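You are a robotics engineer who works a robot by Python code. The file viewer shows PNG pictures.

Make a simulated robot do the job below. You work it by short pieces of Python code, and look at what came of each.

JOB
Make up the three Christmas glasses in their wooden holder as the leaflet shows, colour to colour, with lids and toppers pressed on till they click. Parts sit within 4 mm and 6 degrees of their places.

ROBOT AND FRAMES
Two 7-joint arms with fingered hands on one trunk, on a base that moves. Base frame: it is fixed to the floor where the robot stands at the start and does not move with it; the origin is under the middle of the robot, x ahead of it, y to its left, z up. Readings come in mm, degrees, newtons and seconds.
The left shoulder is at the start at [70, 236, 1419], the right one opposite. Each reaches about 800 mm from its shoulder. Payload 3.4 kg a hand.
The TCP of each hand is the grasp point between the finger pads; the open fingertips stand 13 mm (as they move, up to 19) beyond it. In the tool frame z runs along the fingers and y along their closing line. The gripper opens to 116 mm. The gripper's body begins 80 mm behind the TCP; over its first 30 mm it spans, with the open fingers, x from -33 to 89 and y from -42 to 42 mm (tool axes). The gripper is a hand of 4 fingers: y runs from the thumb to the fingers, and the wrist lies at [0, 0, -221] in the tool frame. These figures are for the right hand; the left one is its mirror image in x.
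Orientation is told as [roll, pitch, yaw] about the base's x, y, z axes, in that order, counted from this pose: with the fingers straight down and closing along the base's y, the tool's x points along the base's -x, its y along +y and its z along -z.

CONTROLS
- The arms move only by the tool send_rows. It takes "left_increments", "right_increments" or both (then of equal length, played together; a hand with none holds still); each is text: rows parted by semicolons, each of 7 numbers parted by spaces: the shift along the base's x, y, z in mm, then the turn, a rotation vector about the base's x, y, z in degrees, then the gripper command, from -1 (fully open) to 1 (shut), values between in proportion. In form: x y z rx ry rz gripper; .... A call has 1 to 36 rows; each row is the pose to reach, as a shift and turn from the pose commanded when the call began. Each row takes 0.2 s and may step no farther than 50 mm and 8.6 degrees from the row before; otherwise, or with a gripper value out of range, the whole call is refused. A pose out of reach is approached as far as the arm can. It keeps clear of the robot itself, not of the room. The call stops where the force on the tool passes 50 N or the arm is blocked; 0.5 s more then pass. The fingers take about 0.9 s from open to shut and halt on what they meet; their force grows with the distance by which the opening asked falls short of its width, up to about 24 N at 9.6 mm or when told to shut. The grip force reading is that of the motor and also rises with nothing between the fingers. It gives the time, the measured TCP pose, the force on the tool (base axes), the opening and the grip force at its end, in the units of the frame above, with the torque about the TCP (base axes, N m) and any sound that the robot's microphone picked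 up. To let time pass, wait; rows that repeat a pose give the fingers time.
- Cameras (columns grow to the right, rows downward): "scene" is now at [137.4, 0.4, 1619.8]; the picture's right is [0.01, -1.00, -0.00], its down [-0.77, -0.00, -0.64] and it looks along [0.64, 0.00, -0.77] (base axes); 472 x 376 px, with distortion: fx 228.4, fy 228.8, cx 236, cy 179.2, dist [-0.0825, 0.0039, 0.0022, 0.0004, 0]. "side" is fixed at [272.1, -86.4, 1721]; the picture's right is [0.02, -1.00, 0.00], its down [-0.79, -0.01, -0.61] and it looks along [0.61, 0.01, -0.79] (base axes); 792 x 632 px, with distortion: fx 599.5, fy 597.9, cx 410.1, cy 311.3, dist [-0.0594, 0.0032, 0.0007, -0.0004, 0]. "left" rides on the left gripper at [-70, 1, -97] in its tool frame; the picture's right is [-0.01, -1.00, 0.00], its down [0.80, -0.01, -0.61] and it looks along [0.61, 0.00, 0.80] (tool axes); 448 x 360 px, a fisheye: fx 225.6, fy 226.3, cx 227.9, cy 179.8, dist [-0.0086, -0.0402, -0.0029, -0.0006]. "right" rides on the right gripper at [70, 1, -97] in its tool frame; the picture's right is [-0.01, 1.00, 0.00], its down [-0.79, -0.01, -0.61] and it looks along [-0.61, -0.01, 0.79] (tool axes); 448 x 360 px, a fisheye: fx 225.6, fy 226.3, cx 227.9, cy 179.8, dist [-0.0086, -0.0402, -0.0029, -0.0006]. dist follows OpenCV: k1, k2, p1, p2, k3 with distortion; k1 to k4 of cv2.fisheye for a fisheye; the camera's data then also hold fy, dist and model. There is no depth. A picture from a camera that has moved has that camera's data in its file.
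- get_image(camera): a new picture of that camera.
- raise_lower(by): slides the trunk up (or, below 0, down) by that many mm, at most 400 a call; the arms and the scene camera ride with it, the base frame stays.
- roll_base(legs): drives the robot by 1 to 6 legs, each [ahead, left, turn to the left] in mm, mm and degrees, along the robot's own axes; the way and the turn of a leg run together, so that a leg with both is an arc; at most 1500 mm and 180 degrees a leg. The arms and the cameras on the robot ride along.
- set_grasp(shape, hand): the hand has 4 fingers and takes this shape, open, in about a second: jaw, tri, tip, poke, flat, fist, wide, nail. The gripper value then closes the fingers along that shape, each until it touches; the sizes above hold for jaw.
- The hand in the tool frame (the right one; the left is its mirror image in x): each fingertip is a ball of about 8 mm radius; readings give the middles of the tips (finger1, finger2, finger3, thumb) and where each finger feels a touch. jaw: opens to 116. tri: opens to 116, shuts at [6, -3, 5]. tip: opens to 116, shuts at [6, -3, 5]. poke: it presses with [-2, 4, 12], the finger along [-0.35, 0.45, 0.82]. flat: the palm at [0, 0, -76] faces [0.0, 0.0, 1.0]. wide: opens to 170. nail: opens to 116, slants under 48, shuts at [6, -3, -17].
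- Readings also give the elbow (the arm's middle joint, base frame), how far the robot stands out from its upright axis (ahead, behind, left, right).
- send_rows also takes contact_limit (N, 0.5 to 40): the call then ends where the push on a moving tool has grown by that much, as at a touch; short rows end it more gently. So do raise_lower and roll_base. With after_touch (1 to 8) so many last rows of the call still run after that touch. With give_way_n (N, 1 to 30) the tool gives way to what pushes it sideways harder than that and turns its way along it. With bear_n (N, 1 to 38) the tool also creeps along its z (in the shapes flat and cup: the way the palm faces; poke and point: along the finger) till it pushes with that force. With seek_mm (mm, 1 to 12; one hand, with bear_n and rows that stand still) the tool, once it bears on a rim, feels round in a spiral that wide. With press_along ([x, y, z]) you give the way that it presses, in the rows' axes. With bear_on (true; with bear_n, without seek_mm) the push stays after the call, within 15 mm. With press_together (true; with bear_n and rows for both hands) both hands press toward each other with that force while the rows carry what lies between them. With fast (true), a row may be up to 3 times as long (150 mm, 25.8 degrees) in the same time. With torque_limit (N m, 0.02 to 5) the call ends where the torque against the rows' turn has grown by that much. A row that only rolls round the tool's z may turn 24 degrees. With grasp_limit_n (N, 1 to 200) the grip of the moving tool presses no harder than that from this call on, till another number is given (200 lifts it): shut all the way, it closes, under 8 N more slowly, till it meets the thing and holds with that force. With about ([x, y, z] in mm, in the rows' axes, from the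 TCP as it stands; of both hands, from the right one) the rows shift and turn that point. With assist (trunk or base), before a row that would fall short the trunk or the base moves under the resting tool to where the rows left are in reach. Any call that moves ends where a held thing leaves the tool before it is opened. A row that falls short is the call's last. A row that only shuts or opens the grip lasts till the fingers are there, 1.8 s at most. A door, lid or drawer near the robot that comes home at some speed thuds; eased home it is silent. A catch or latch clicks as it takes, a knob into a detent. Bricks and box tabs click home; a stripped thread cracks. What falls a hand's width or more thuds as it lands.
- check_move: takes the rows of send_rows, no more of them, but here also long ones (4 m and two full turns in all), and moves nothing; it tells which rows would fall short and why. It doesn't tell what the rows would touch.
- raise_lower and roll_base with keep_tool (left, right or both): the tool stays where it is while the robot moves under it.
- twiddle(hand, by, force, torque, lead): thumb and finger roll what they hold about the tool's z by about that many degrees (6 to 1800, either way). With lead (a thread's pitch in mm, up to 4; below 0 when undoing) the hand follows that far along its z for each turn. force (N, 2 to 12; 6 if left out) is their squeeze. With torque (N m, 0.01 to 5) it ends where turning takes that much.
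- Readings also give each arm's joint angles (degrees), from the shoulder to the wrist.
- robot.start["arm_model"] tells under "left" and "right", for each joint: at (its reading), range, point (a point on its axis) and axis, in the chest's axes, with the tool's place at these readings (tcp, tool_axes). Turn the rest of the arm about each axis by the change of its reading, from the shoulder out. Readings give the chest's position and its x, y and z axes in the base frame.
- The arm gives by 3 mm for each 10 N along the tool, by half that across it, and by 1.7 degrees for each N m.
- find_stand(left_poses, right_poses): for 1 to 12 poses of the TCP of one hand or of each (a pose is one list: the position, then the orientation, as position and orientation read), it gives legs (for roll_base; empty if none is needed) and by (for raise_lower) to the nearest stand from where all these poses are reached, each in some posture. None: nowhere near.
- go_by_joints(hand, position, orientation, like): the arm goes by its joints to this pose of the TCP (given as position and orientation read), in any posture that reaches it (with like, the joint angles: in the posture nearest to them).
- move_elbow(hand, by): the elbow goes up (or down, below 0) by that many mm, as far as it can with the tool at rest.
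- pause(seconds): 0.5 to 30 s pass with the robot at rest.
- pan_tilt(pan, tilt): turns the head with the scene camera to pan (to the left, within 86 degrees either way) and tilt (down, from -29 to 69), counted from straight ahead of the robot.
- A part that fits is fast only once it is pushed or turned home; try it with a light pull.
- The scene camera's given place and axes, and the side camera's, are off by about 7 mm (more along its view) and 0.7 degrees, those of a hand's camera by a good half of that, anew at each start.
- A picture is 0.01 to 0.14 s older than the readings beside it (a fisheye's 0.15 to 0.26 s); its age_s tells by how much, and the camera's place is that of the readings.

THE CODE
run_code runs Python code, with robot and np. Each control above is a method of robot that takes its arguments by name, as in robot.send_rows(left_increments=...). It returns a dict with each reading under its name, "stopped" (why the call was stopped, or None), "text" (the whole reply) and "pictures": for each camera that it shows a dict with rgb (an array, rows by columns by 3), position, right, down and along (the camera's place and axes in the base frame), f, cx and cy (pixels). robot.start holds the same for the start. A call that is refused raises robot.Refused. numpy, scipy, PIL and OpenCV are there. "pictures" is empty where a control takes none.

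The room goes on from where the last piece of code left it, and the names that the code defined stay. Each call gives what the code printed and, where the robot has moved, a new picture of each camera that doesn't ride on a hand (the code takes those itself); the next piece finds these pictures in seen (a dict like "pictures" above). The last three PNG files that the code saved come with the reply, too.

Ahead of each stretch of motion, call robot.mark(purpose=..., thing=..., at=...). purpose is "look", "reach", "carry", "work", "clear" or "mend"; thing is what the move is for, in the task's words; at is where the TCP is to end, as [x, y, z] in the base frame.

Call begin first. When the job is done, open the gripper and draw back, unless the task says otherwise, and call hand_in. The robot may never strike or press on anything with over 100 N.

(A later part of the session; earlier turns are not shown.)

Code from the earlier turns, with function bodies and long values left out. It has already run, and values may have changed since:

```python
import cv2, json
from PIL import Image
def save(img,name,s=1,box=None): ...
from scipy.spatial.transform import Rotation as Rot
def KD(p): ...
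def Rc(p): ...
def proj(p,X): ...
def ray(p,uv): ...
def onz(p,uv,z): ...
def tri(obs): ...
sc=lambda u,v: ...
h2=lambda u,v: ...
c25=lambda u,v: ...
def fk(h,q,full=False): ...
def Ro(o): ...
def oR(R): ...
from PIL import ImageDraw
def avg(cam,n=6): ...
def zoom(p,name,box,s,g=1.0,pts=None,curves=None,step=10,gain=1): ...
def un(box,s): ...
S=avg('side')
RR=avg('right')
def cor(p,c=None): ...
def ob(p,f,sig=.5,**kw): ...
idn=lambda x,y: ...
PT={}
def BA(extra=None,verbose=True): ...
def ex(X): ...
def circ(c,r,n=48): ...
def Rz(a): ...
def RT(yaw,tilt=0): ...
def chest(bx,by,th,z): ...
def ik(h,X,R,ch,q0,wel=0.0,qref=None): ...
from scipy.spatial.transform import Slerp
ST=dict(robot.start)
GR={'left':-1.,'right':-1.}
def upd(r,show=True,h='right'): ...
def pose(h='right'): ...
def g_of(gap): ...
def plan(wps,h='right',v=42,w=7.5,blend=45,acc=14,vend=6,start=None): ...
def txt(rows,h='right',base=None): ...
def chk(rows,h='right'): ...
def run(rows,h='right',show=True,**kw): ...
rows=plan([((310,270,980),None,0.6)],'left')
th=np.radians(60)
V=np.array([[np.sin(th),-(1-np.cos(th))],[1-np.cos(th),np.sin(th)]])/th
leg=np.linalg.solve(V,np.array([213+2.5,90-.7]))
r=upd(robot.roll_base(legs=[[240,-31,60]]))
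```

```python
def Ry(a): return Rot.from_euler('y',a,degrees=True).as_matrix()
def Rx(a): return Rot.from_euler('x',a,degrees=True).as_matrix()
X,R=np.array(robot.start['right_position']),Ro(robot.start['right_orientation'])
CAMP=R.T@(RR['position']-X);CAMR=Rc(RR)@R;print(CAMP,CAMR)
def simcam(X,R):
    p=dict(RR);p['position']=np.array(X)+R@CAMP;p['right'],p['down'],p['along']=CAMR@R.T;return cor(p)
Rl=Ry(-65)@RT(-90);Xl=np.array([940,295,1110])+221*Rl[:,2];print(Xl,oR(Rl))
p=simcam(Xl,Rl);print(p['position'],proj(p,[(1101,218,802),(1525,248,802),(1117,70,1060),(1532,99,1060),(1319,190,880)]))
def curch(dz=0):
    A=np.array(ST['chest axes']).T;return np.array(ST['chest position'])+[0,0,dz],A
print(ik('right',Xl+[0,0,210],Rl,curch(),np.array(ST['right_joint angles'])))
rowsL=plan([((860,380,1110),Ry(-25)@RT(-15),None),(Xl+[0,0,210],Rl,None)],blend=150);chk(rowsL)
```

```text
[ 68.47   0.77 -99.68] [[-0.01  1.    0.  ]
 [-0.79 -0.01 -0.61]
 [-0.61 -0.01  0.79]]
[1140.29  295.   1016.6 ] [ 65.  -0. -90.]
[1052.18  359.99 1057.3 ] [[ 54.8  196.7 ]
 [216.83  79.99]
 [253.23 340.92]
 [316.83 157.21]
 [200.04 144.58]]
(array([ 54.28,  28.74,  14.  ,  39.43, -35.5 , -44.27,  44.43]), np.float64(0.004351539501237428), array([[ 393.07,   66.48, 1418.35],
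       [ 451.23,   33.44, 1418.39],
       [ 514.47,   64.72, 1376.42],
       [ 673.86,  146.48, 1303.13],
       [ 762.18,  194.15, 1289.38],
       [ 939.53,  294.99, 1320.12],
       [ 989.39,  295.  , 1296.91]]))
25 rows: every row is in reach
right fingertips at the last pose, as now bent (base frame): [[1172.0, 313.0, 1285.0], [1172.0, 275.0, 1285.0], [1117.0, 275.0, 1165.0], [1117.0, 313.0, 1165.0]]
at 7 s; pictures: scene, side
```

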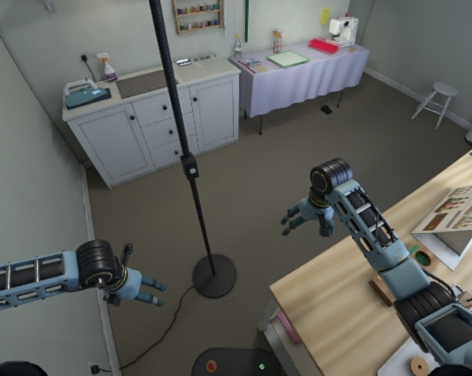

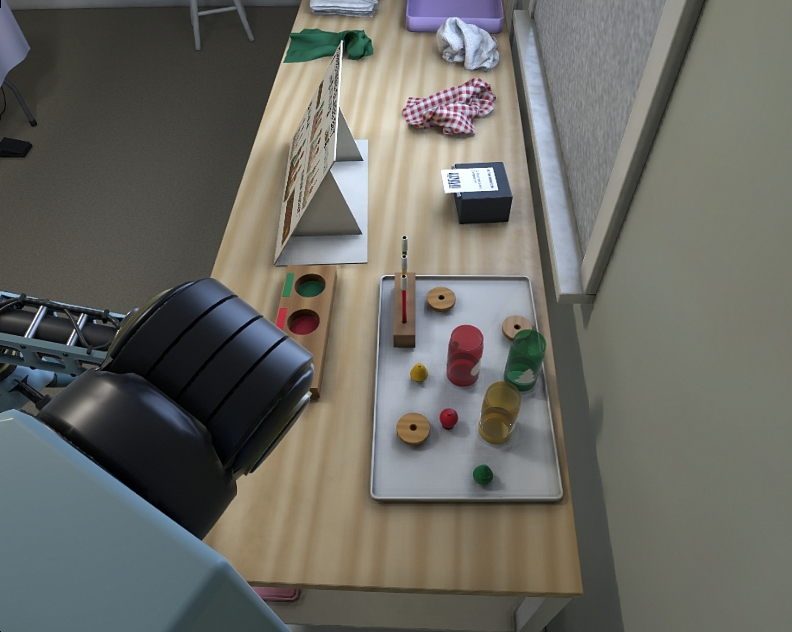

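```python
Rl=Rz(-10)@Ry(-53)@RT(-90);Xl=np.array([935,305,1125])+221*Rl[:,2];print(Xl,oR(Rl))
p=simcam(Xl,Rl);print(p['position'],proj(p,[(1101,218,802),(1525,248,802),(1117,70,1060),(1532,99,1060),(1319,190,880)]))
rowsL=plan([((860,370,1100),Ry(-22)@RT(-18),None),(Xl+[0,0,210],Rl,None)],blend=150)
t=robot.check_move(right_increments=txt(rowsL))['text'];print(t)
if t.startswith('every row'):
    robot.mark(purpose='look',thing='leaflet',at=Xl.round().tolist())
    r=run(rowsL)
    if not r['stopped']:
        r=upd(robot.raise_lower(by=-210))
        def shot(cam,n=6):
            p=avg(cam,n);p['cam']=cam;p['tcp']=pose();return p
        L1=shot('right',12);zoom(L1,'r.png',(0,0,448,360),3,.8,step=20)
```

```text
[1108.82  274.35  992.  ] [  53.   -0. -100.]
[1043.56  351.85 1050.13] [[106.65 153.25]
 [272.71  43.89]
 [295.57 308.88]
 [371.69 128.17]
 [258.29 105.07]]
every row is in reach
right fingertips at the last pose, as now bent (base frame): [[1155.0, 284.0, 1252.0], [1148.0, 247.0, 1253.0], [1070.0, 260.0, 1147.0], [1077.0, 298.0, 1147.0]]
t 13.2 stopped: None | pos [1109.2, 272.4, 1202.5] ori [53.1, -0.2, -100.1] F [0.0, 0.1, 0.3] T [-0.02, 0.02, 0.02] gap 115.8 gf 0.0
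   q [52.8, 31.7, 5.2, 44.6, -24.0, -64.5, 49.3] elbow [678.2, 138.0, 1303.2] chest [215.6, 92.0, 1418.2]
    right joints allow a turn about the tool's z of [130.0, -240.0]
t 16.4 stopped: None | pos [1108.9, 272.7, 994.4] ori [53.1, -0.3, -100.1] F [0.3, -0.7, 0.8] T [-0.02, 0.0, 0.05] gap 115.8 gf 0.0
   q [52.7, 31.5, 5.5, 44.3, -24.3, -64.2, 49.4] elbow [679.7, 137.1, 1093.8] chest [214.3, 92.8, 1210.1]
at 16 s; pictures: scene, side, r.png
```

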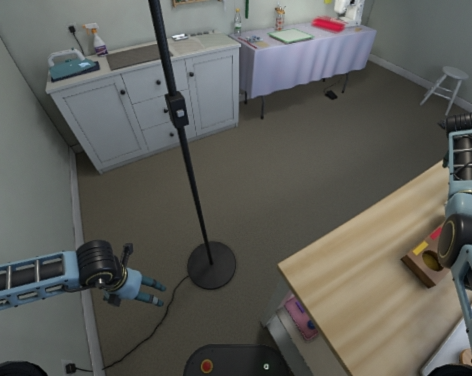

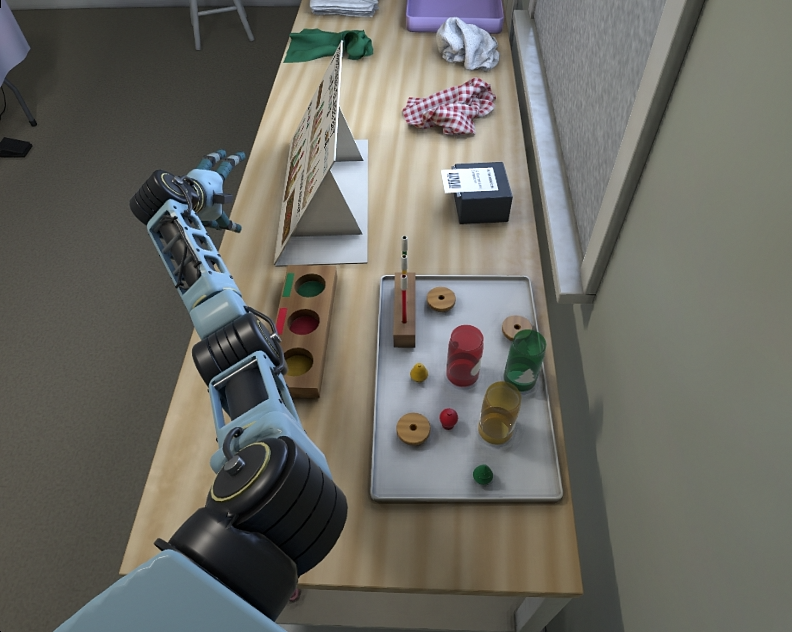

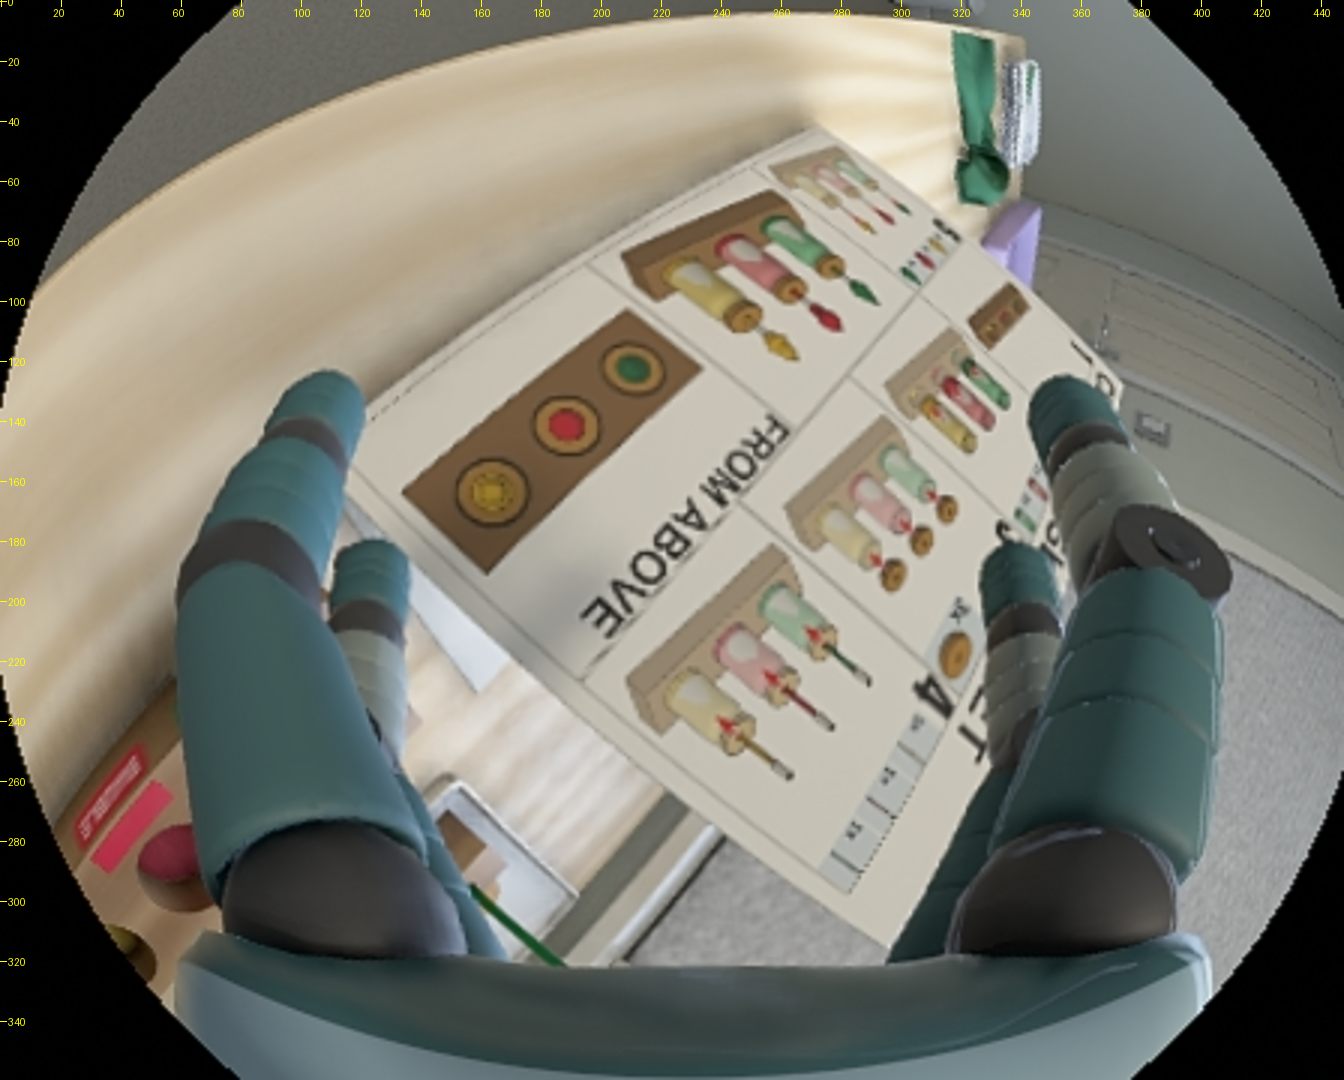

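```python
def rectify(p,O,U,V,w,h,g=.9):
    uu,vv=np.meshgrid(np.arange(w)/w,np.arange(h)/h)
    X=np.array(O)+uu[...,None]*np.array(U)+vv[...,None]*np.array(V)
    m=proj(cor(p),X.reshape(-1,3)).reshape(h,w,2).astype(np.float32)
    a=cv2.remap(np.asarray(p['rgb'],np.float32),m[...,0],m[...,1],cv2.INTER_LANCZOS4)
    return (255*(np.clip(a,0,255)/255)**g).astype(np.uint8)
O=np.array([1545,100,1062.]);U=np.array([-445,-31,0.]);Vv=np.array([-11,152,-264.])
a=rectify(L1,O,U,Vv,1335,915);save(a,'leaf.png')
a=rectify(L1,O+U*.2+Vv*.5,U*.42,Vv*.5,1000,815);save(a,'leaf2.png')
```

```text
at 16 s; pictures: leaf.png, leaf2.png
```

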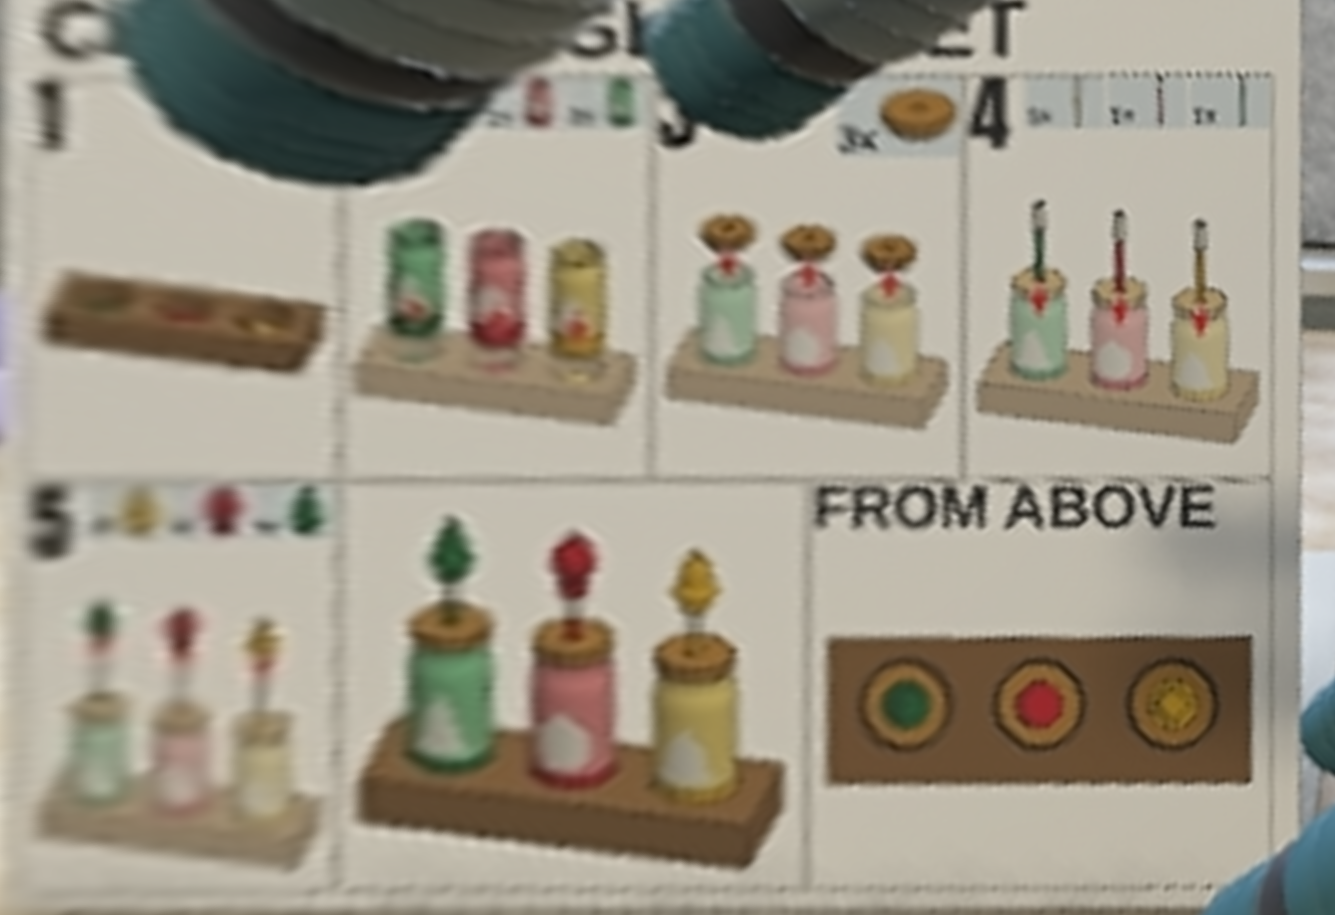

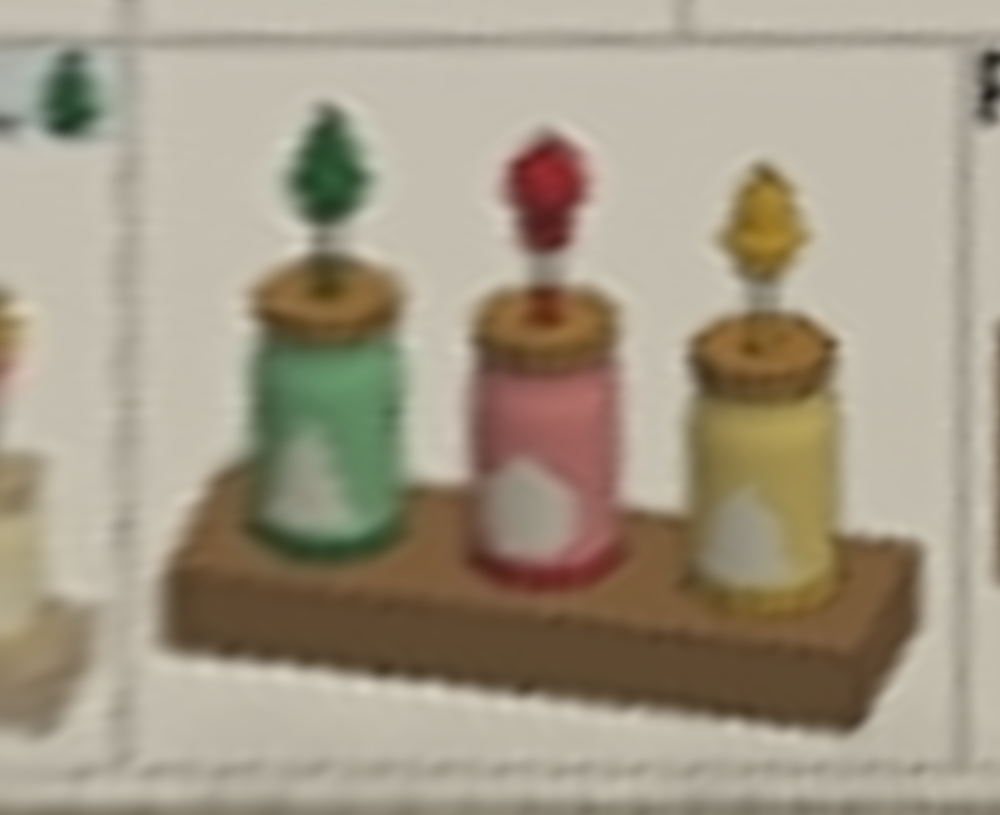

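```python
def unwrap(p,c,r=28,z0=800,z1=935,s=3,g=.8):
    a=np.radians(np.arange(0,360,1/s*1.0));z=np.arange(z1,z0,-1/2.)
    A,Z=np.meshgrid(a,z);X=np.stack([c[0]+r*np.cos(A),c[1]+r*np.sin(A),Z],-1)
    m=proj(cor(p),X.reshape(-1,3)).reshape(*A.shape,2).astype(np.float32)
    im=cv2.remap(np.asarray(p['rgb'],np.float32),m[...,0],m[...,1],cv2.INTER_CUBIC)
    im=Image.fromarray((255*(np.clip(im,0,255)/255)**g).astype(np.uint8));d=ImageDraw.Draw(im)
    for k in range(0,360,10):
        d.line([k*s,0,k*s,6],fill='yellow');d.line([k*s,im.height-8,k*s,im.height],fill='yellow')
        if k%20==0:d.text((k*s-6,8),str(k),fill='yellow')
    for zz in range(int(z0)+10,int(z1),20): d.text((2,(z1-zz)*2-5),'-%d'%zz,fill='yellow')
    return np.array(im)
GL=dict(g=np.array([836.3,-259.4]),r=np.array([843.2,-159.2]),y=np.array([732.1,-209.9]))
S1=shot('side',10)
save(np.vstack([unwrap(S1,GL[k]) for k in 'gry']),'u1.png')
save(np.vstack([unwrap(RR,GL[k]) for k in 'gry']),'u2.png')
cur=[proj(cor(S1),circ([*GL[k],z],r)) for k in 'gry' for z,r in((803,27.5),(920,26.5))]
zoom(S1,'s.png',(435,315,555,450),8,.8,curves=cur)
```

```text
at 16 s; pictures: u1.png, u2.png, s.png
```

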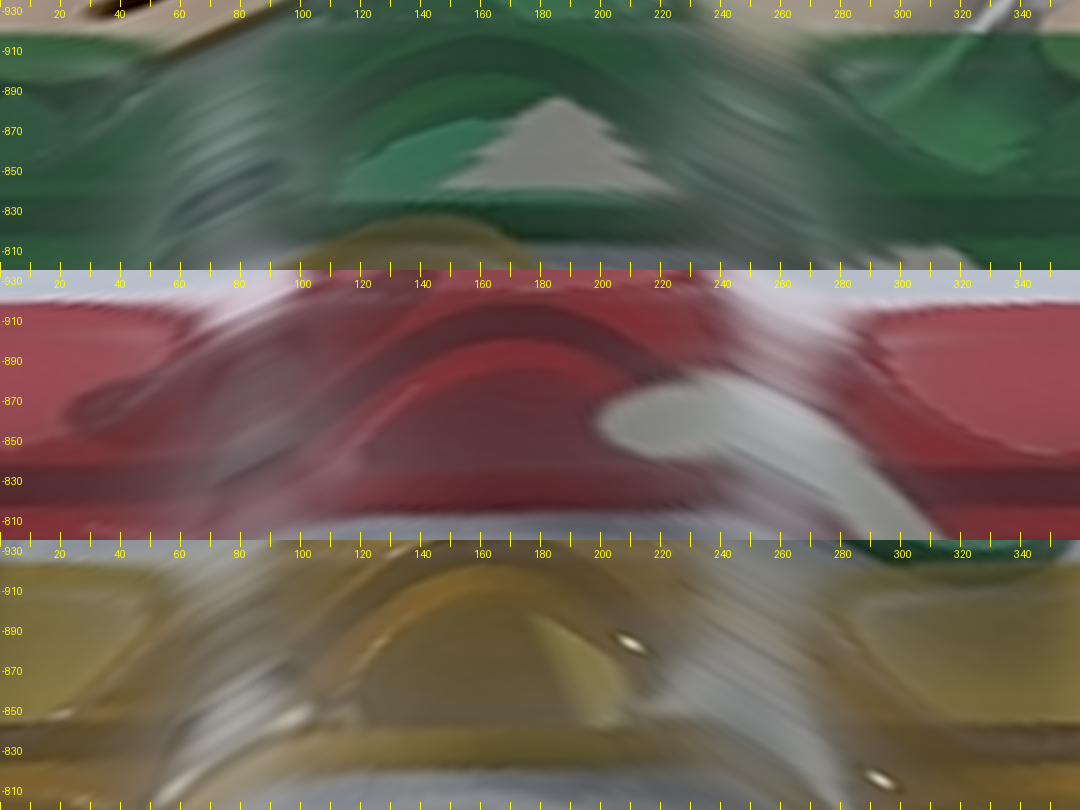

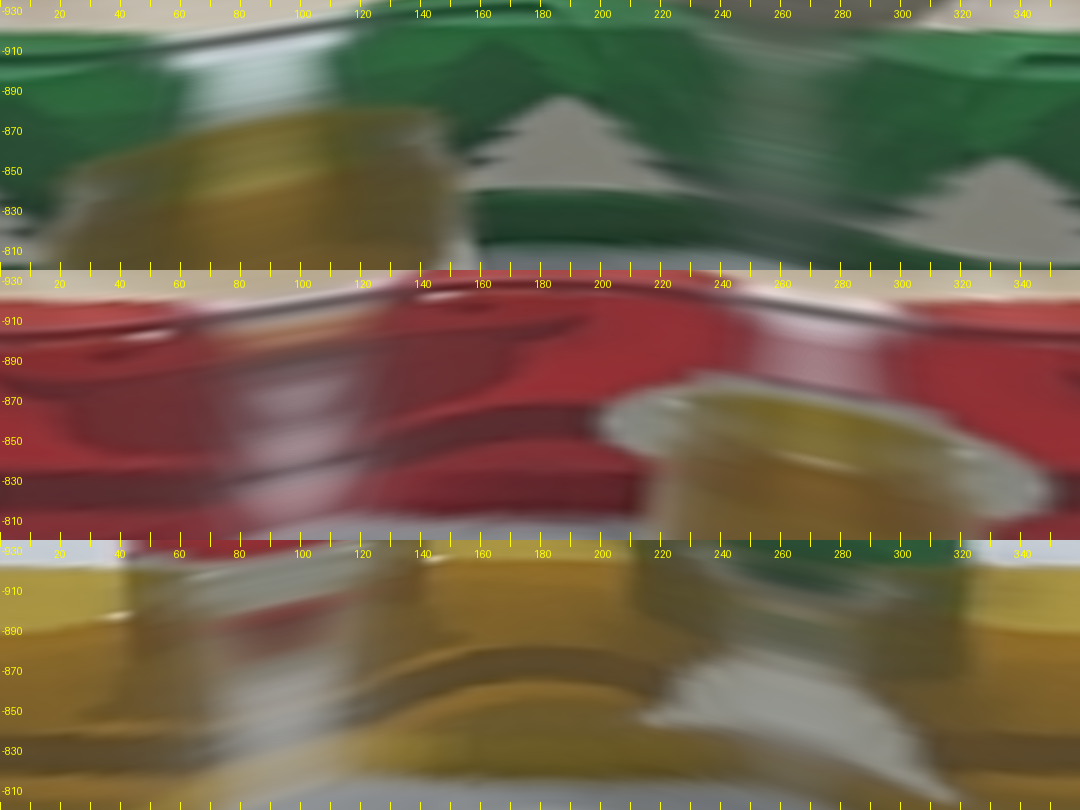

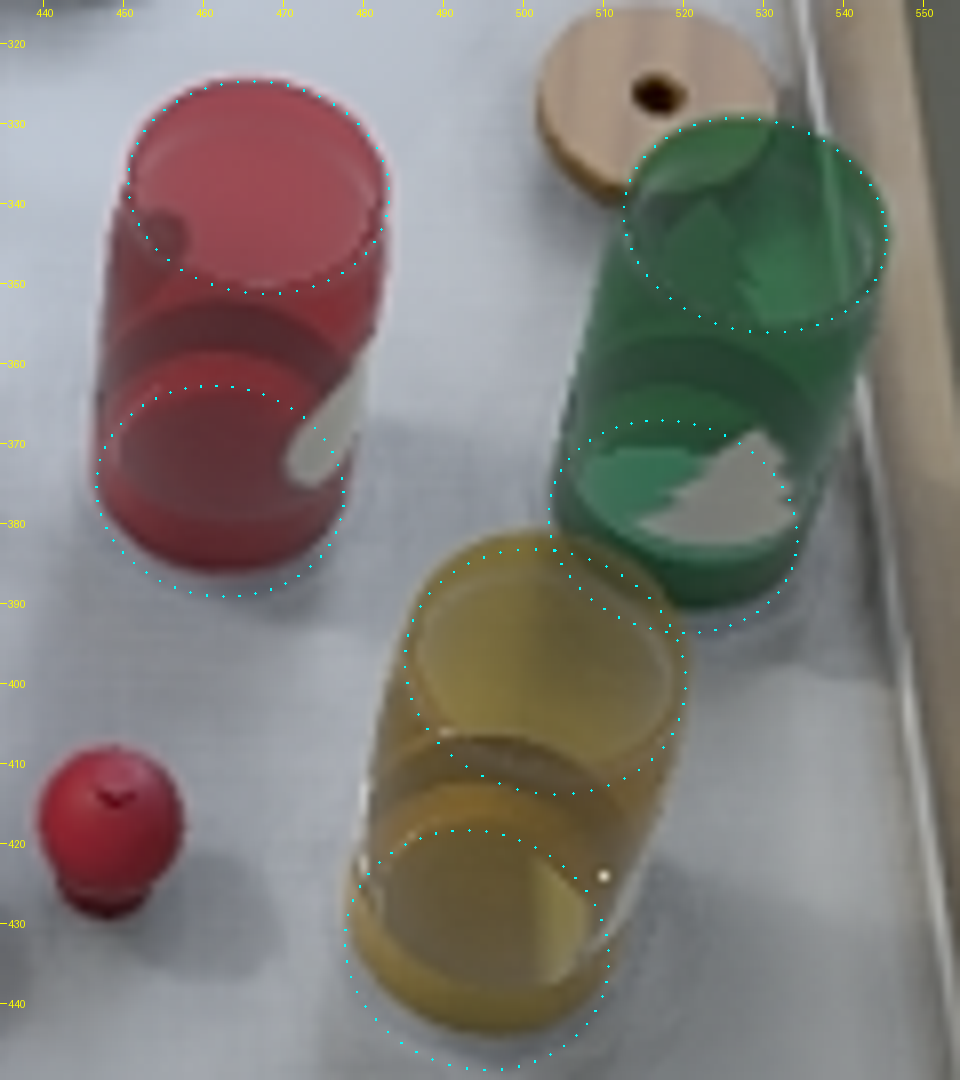

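```python
rows=plan([((985,225,1020),Rz(0)@Ry(-22)@RT(-88),None),((925,95,1025),RT(-78,6),None)],blend=80)
t=robot.check_move(right_increments=txt(rows))['text'];print(len(rows),t)
if t.startswith('every row'):
    robot.mark(purpose='reach',thing='green glass',at=[836,-259,888])
    r=run(rows)
    R2=shot('right',8);S2=shot('side',4);zoom(R2,'r.png',(0,0,448,360),3,.8,step=20,pts=proj(cor(R2),[PT[n] for n in('hg','hr','hy','lid1','lid2','lid3','ytip','rtip','gtip','sg','srb','blkFLt','blkFRt','blkBRt')]))
```

```text
11 every row is in reach
right fingertips at the last pose, as now bent (base frame): [[986.0, 127.0, 1017.0], [993.0, 90.0, 1020.0], [864.0, 63.0, 1021.0], [856.0, 100.0, 1017.0]]
t 19.4 stopped: None | pos [925.1, 94.9, 1022.4] ori [-0.1, -5.7, -78.0] F [0.4, -0.4, 1.0] T [-0.01, 0.02, 0.0] gap 115.8 gf 0.1
   q [65.2, 15.6, 60.8, 81.6, -62.2, -115.3, -36.1] elbow [656.8, 195.8, 1114.0] chest [213.5, 90.8, 1208.1]
    right joints allow a turn about the tool's z of [210.0, -130.0]
at 19 s; pictures: scene, side, r.png
```

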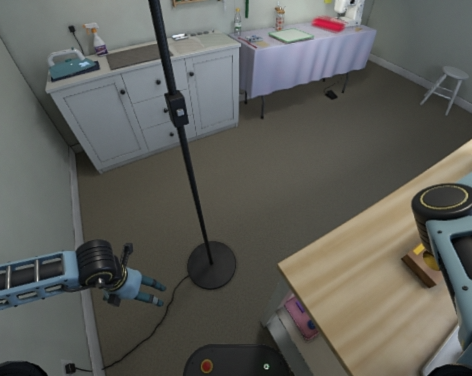

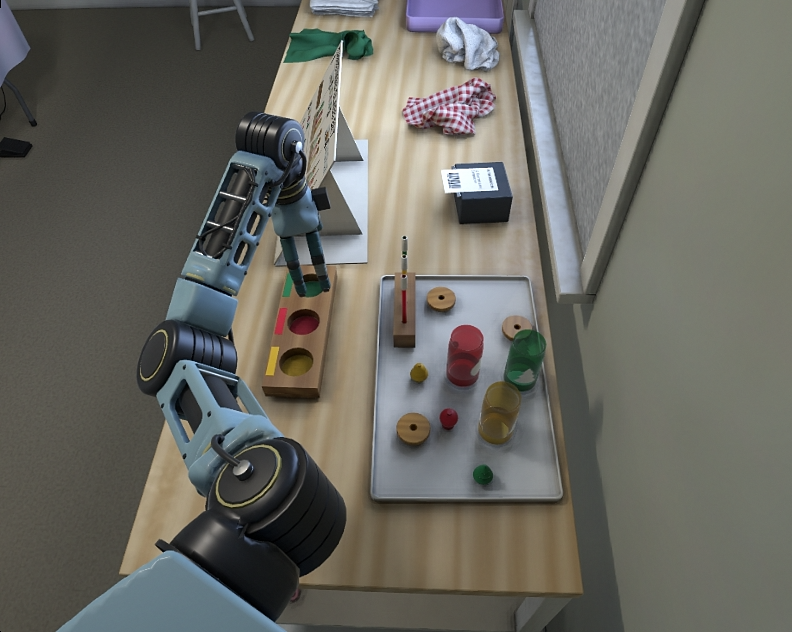

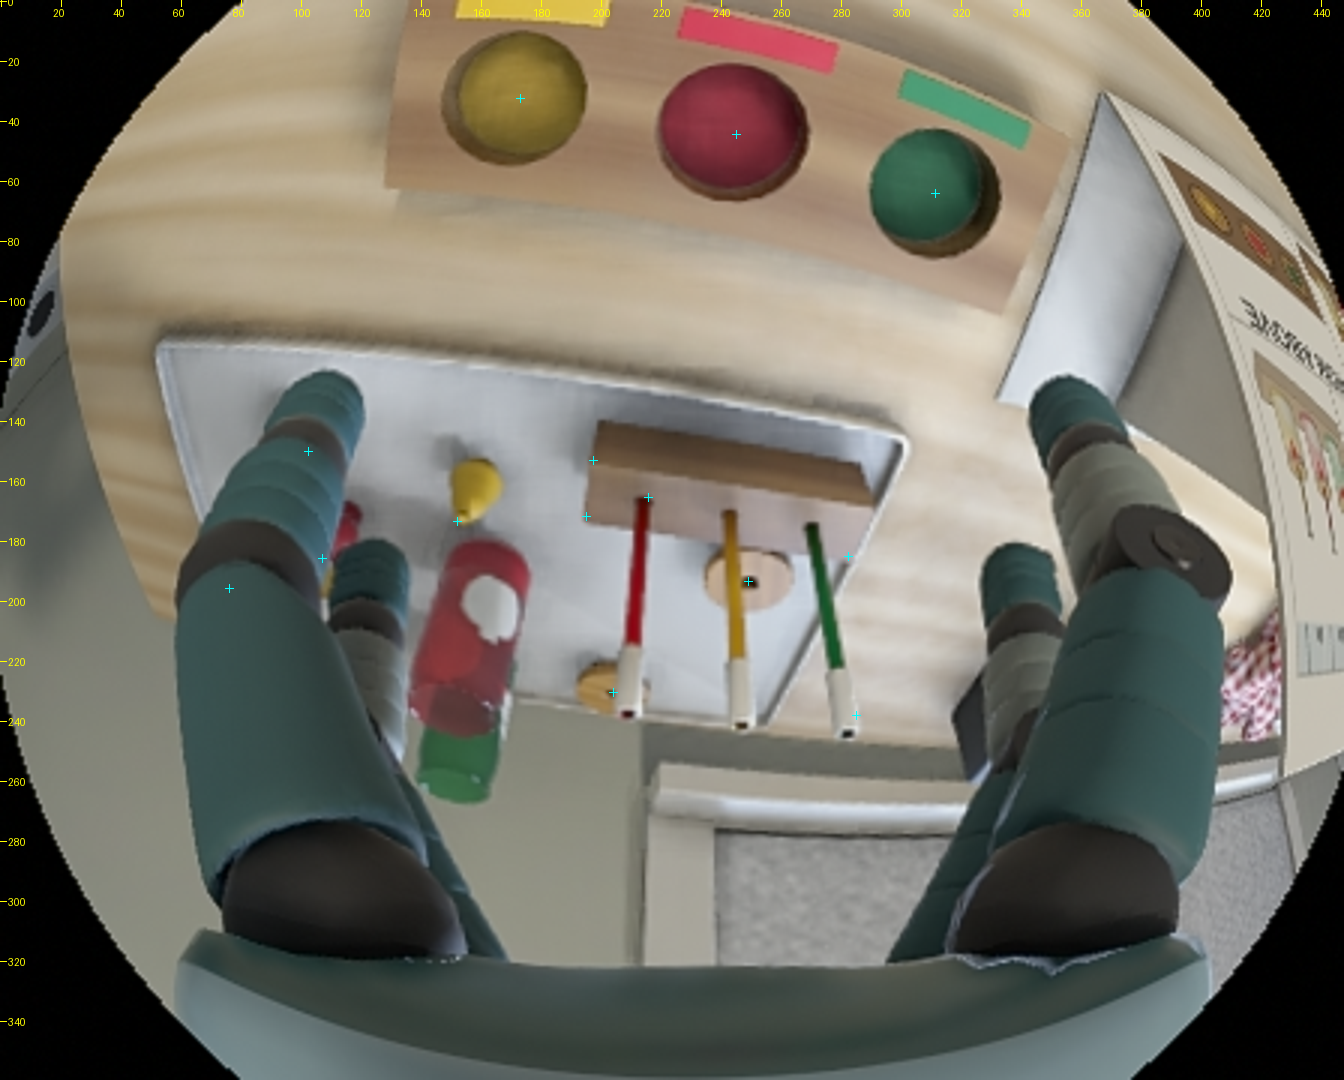

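```python
zoom(R2,'r1.png',(120,0,380,130),5,.8)
zoom(R2,'r2.png',(130,125,310,275),7,.8)
zoom(S2,'s.png',(255,250,350,405),7,.8)
rows=plan([((842,-235,985),RT(-73.5,10),g_of(84)),((836,-259,888),None,None)]);chk(rows)
```

```text
14 rows: every row is in reach
right fingertips at the last pose, as now bent (base frame): [[894.0, -223.0, 881.0], [904.0, -259.0, 888.0], [778.0, -296.0, 888.0], [767.0, -260.0, 881.0]]
at 19 s; pictures: scene, side, r1.png, r2.png, s.png
```

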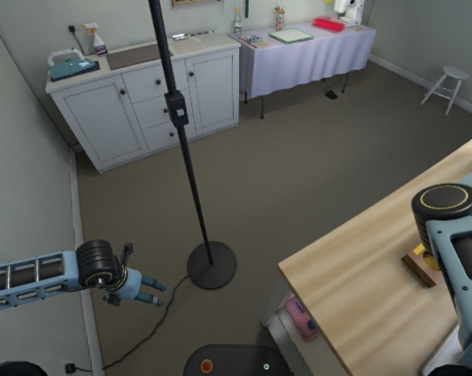

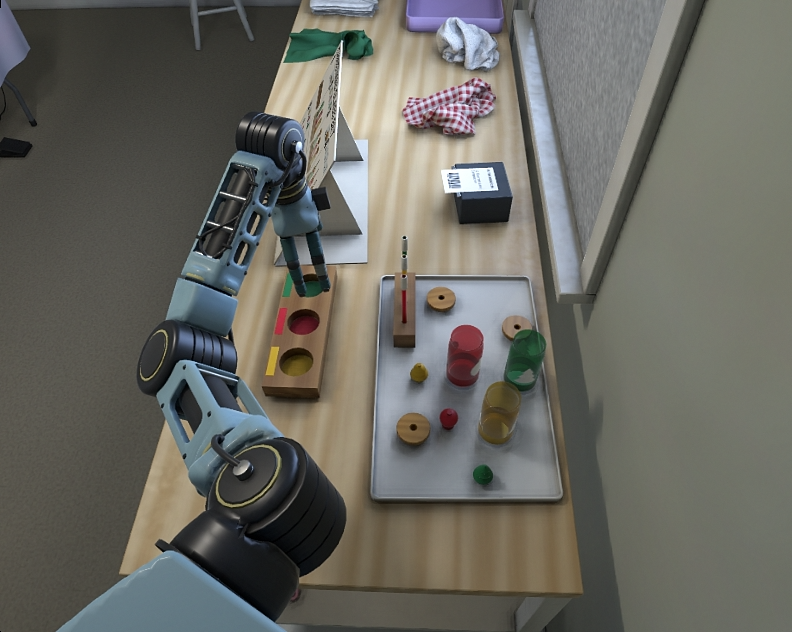

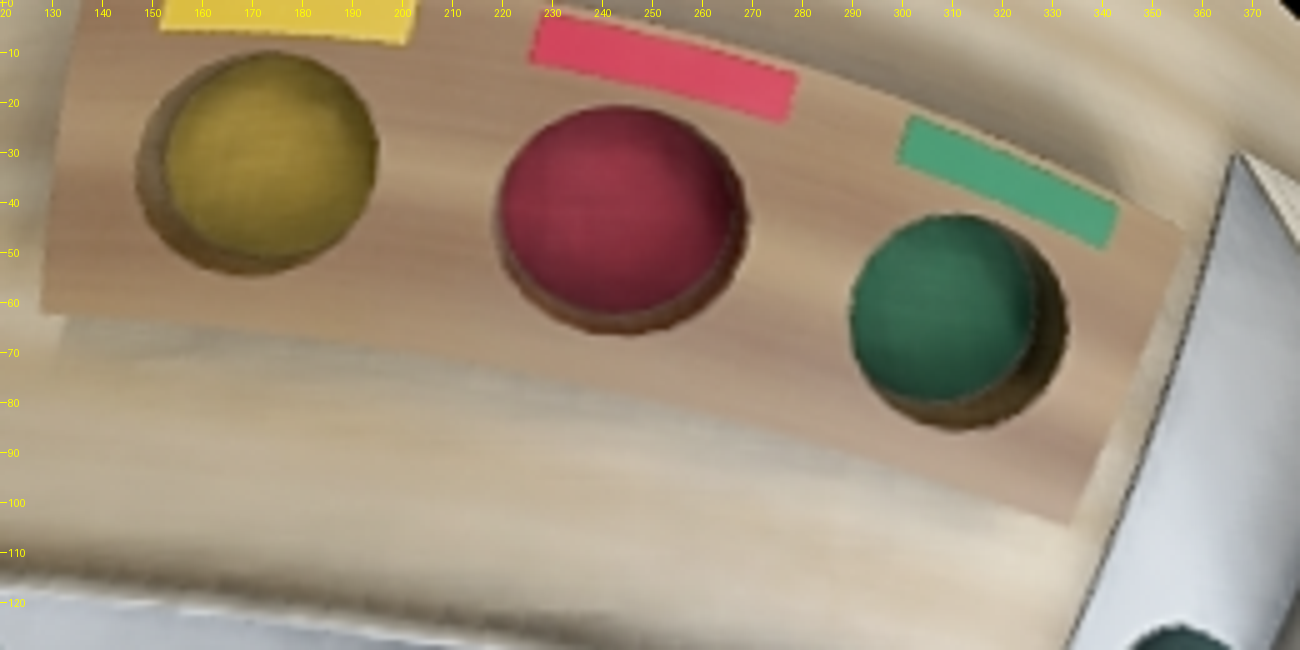

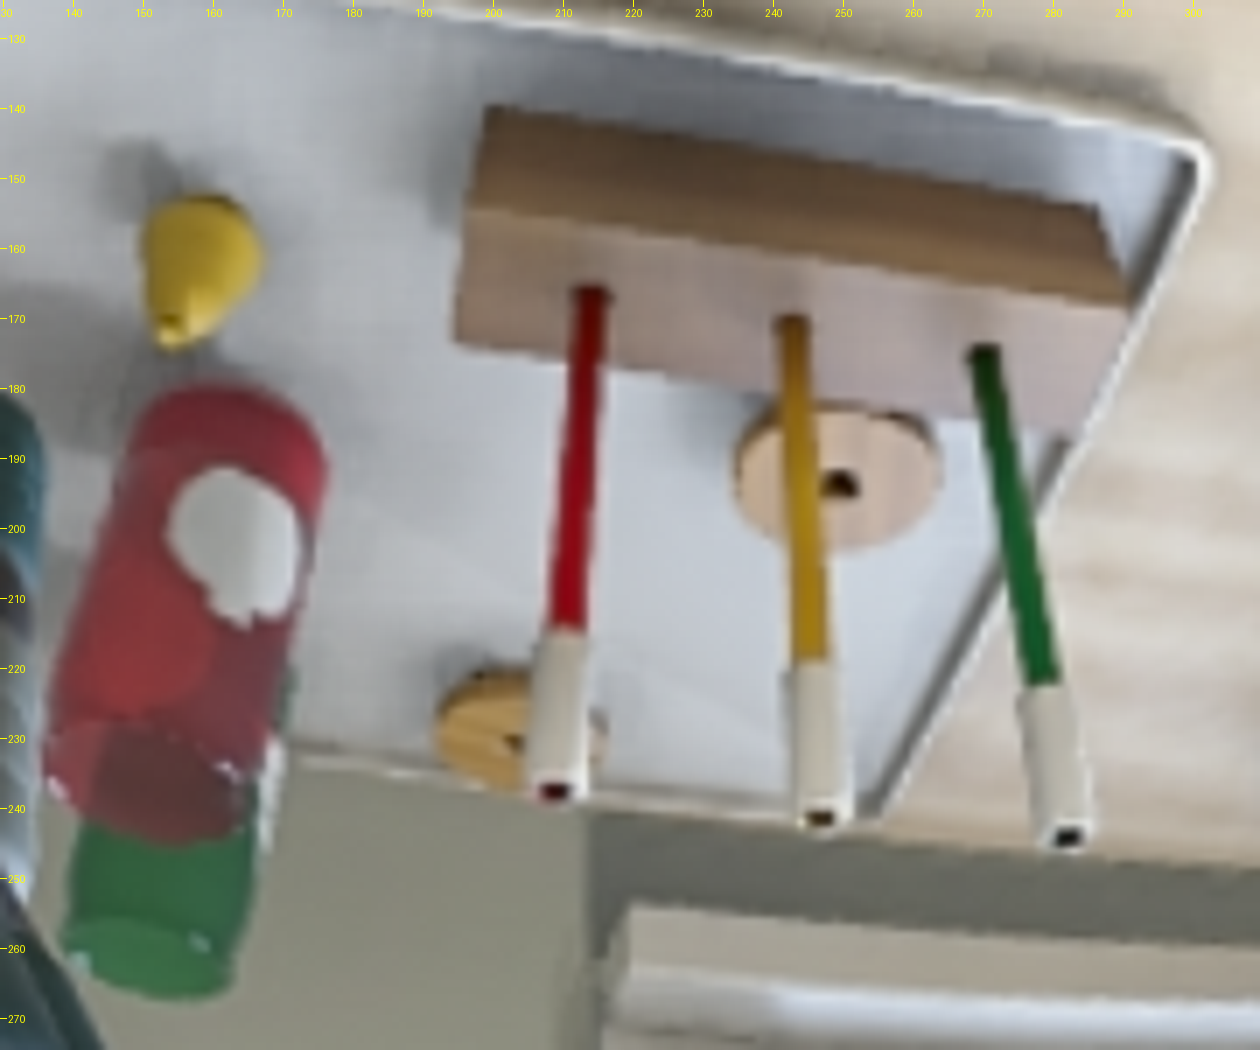

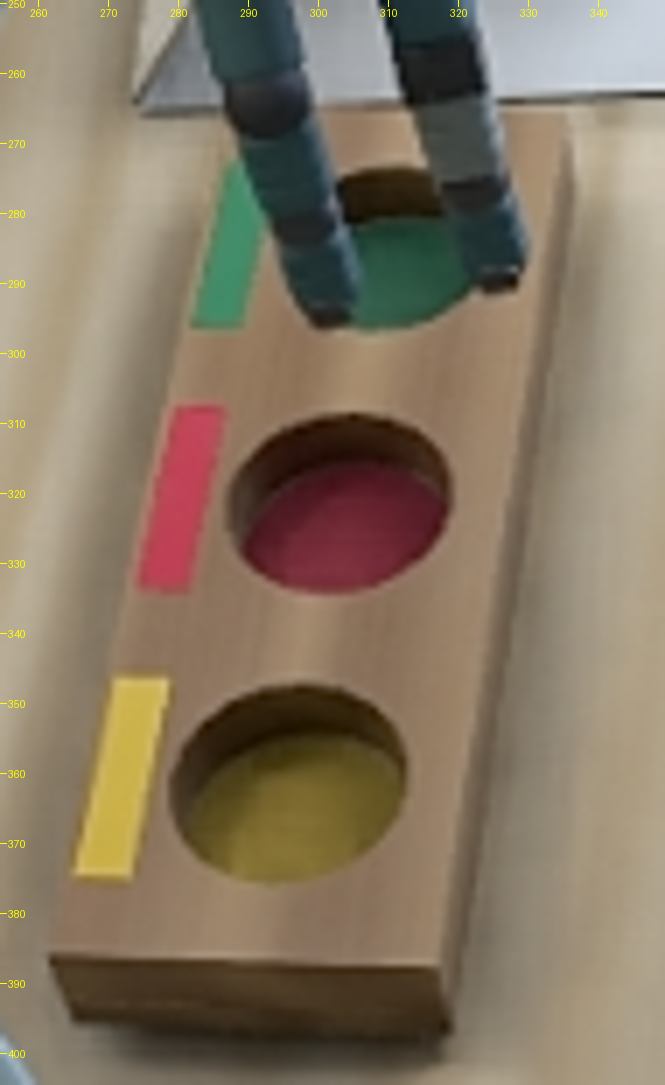

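```python
X,R=R2['tcp'];print(R.T@(R2['position']-X))
ob(R2,un((120,0),5),hy=(257,162),hr=(622,220),hg=(960,321),holFRt=(42,312),sy1=(160,29),sy2=(408,44),sr1=(528,62),sr2=(785,124),sg1=(897,163),sg2=(1107,250),leafL=(1237,151))
ob(R2,un((130,125),7),sr=(555,791),sy=(820,818),sg=(1067,837),srb=(591,294),lid2=(840,485),blkFLt=(468,205),blkFRt=(454,342),blkFLb=(486,106),trayBL=(1206,156))
ob(S2,un((255,250),7),holFRt=(442,966),sy1=(131,879),sy2=(169,679),sr1=(189,591),sr2=(227,407),sg1=(241,327))
ob(S,un((105,250),5),sg2=(946,116));ob(S,un((360,225),6),trayBL=(134,311))
def ex(X):
    z=lambda n:X[n][2]
    return [(z(a)-z(b))/.7 for a,b in [('lid1','lid2'),('lid1','lid3'),('hg','hr'),('hr','hy'),('tabL','tabR'),('tabL','boxL'),('boxL','boxR'),('holFRb','tabL'),('trayFL','trayFR'),('trayFL','trayBL'),('blkFLt','blkFRt'),('blkFLt','blkBRt'),('blkFLt','srb'),('blkFLb','blkFRb'),('sr','sy'),('sy','sg')]+[('hr',k) for k in('holFRt','sy1','sy2','sr1','sr2','sg1','sg2')]]
BA(ex)
```

```text
[  69.03    0.3  -101.06]
{'side': array([-3.42,  0.35,  6.77, -0.05,  0.39,  0.34]), 'scene': array([ 1.68, -0.21,  7.55, -0.56, -0.08, -0.12]), 'right': array([-1.69, -0.26,  7.02,  0.09, -0.02,  0.54]), 'left': array([-1.17,  0.75, -4.08,  0.03,  0.43, -0.09])}
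cost 25.787609565591094 245
[('tr1', 'side', [-0.3, -1.1]), ('tr0', 'side', [-0.6, -1.3]), ('tl3', 'side', [0.5, 1.0])]
lid1 [730.6 -74.6 823.2]; trayFL [614.1 -14.3 813.6]; trayFR [ 619.7 -303.9  813.5]; gtip [ 652.4 -185.7  849.8]; rtip [ 744.  -132.8  850.5]; ytip [835.1 -83.1 851.1]; blkFLt [901.9 -35.5 844.4]; blkFRt [903.  -73.9 844.3]; blkFLb [901.3 -35.  807. ]; srb [931.8 -53.6 844.8]; boxL [1240.5 -165.1  800.1]; boxR [1249.2 -272.6  800.2]; blkBRt [1051.7  -71.4  844.2]; lid2 [1008.7 -122.3  823.2]; lid3 [ 941.5 -262.6  823.2]; hg [1020.9  131.5  836.9]; hr [933.2 132.  836.9]; hy [845.7 133.  836.7]; tabL [491.1 351.8 800. ]; tabR [ 484.1 -322.4  799.9]; leafR [1106.1   27.7  811. ]; leafL [1105.1  221.1  799.1]; holFRb [795.9  90.5 799.9]; blkFRb [901.2 -73.5 807.1]; sg [1021.6  -52.1  971. ]; sy [976.6 -53.2 971. ]; sr [931.7 -54.4 970.9]; holFRt [793.3  89.  836.8]; sy1 [816.  168.1 836.9]; sy2 [875.9 167.7 836.9]; sr1 [903.6 167.3 836.9]; sr2 [964.1 166.8 836.9]; sg1 [992.4 166.5 836.9]; sg2 [1052.8  166.5  836.8]; trayBL [1067.3   -5.8  813.8];
at 19 s; pictures: none, as the robot has not moved
```

```python
robot.mark(purpose='reach',thing='green glass',at=[836,-259,888])
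r=run(plan([((880,-90,1022),RT(-76,8),g_of(100)),((834,-250,965),RT(-73.5,10),g_of(84))],blend=90))
R3=shot('right',8);S3=shot('side',4)
cur=[proj(cor(R3),circ([*GL[k],z],r)) for k in 'gry' for z,r in((803,27.5),(920,26.5))]
zoom(R3,'r.png',(0,0,448,360),3,.8,step=20,curves=cur,pts=proj(cor(R3),[PT[n] for n in('lid1','lid2','lid3','ytip','rtip','gtip')]))
print(r['right_fingertips'])
```

```text
t 22.5 stopped: None | pos [833.6, -251.2, 965.6] ori [-0.1, -10.2, -73.7] F [0.5, -0.1, 0.7] T [0.01, 0.0, 0.04] gap 83.8 gf 0.0
   q [69.2, 44.7, 95.8, 91.2, -75.2, -89.2, -91.3] elbow [718.5, 69.0, 1142.9] chest [213.6, 91.0, 1207.7]
    right joints allow a turn about the tool's z of [260.0, -80.0]
[[18.6, 49.8, 4.3], [-19.2, 49.5, 4.4], [-18.5, -50.4, 4.3], [18.7, -50.5, 5.2]]
at 22 s; pictures: scene, side, r.png
```

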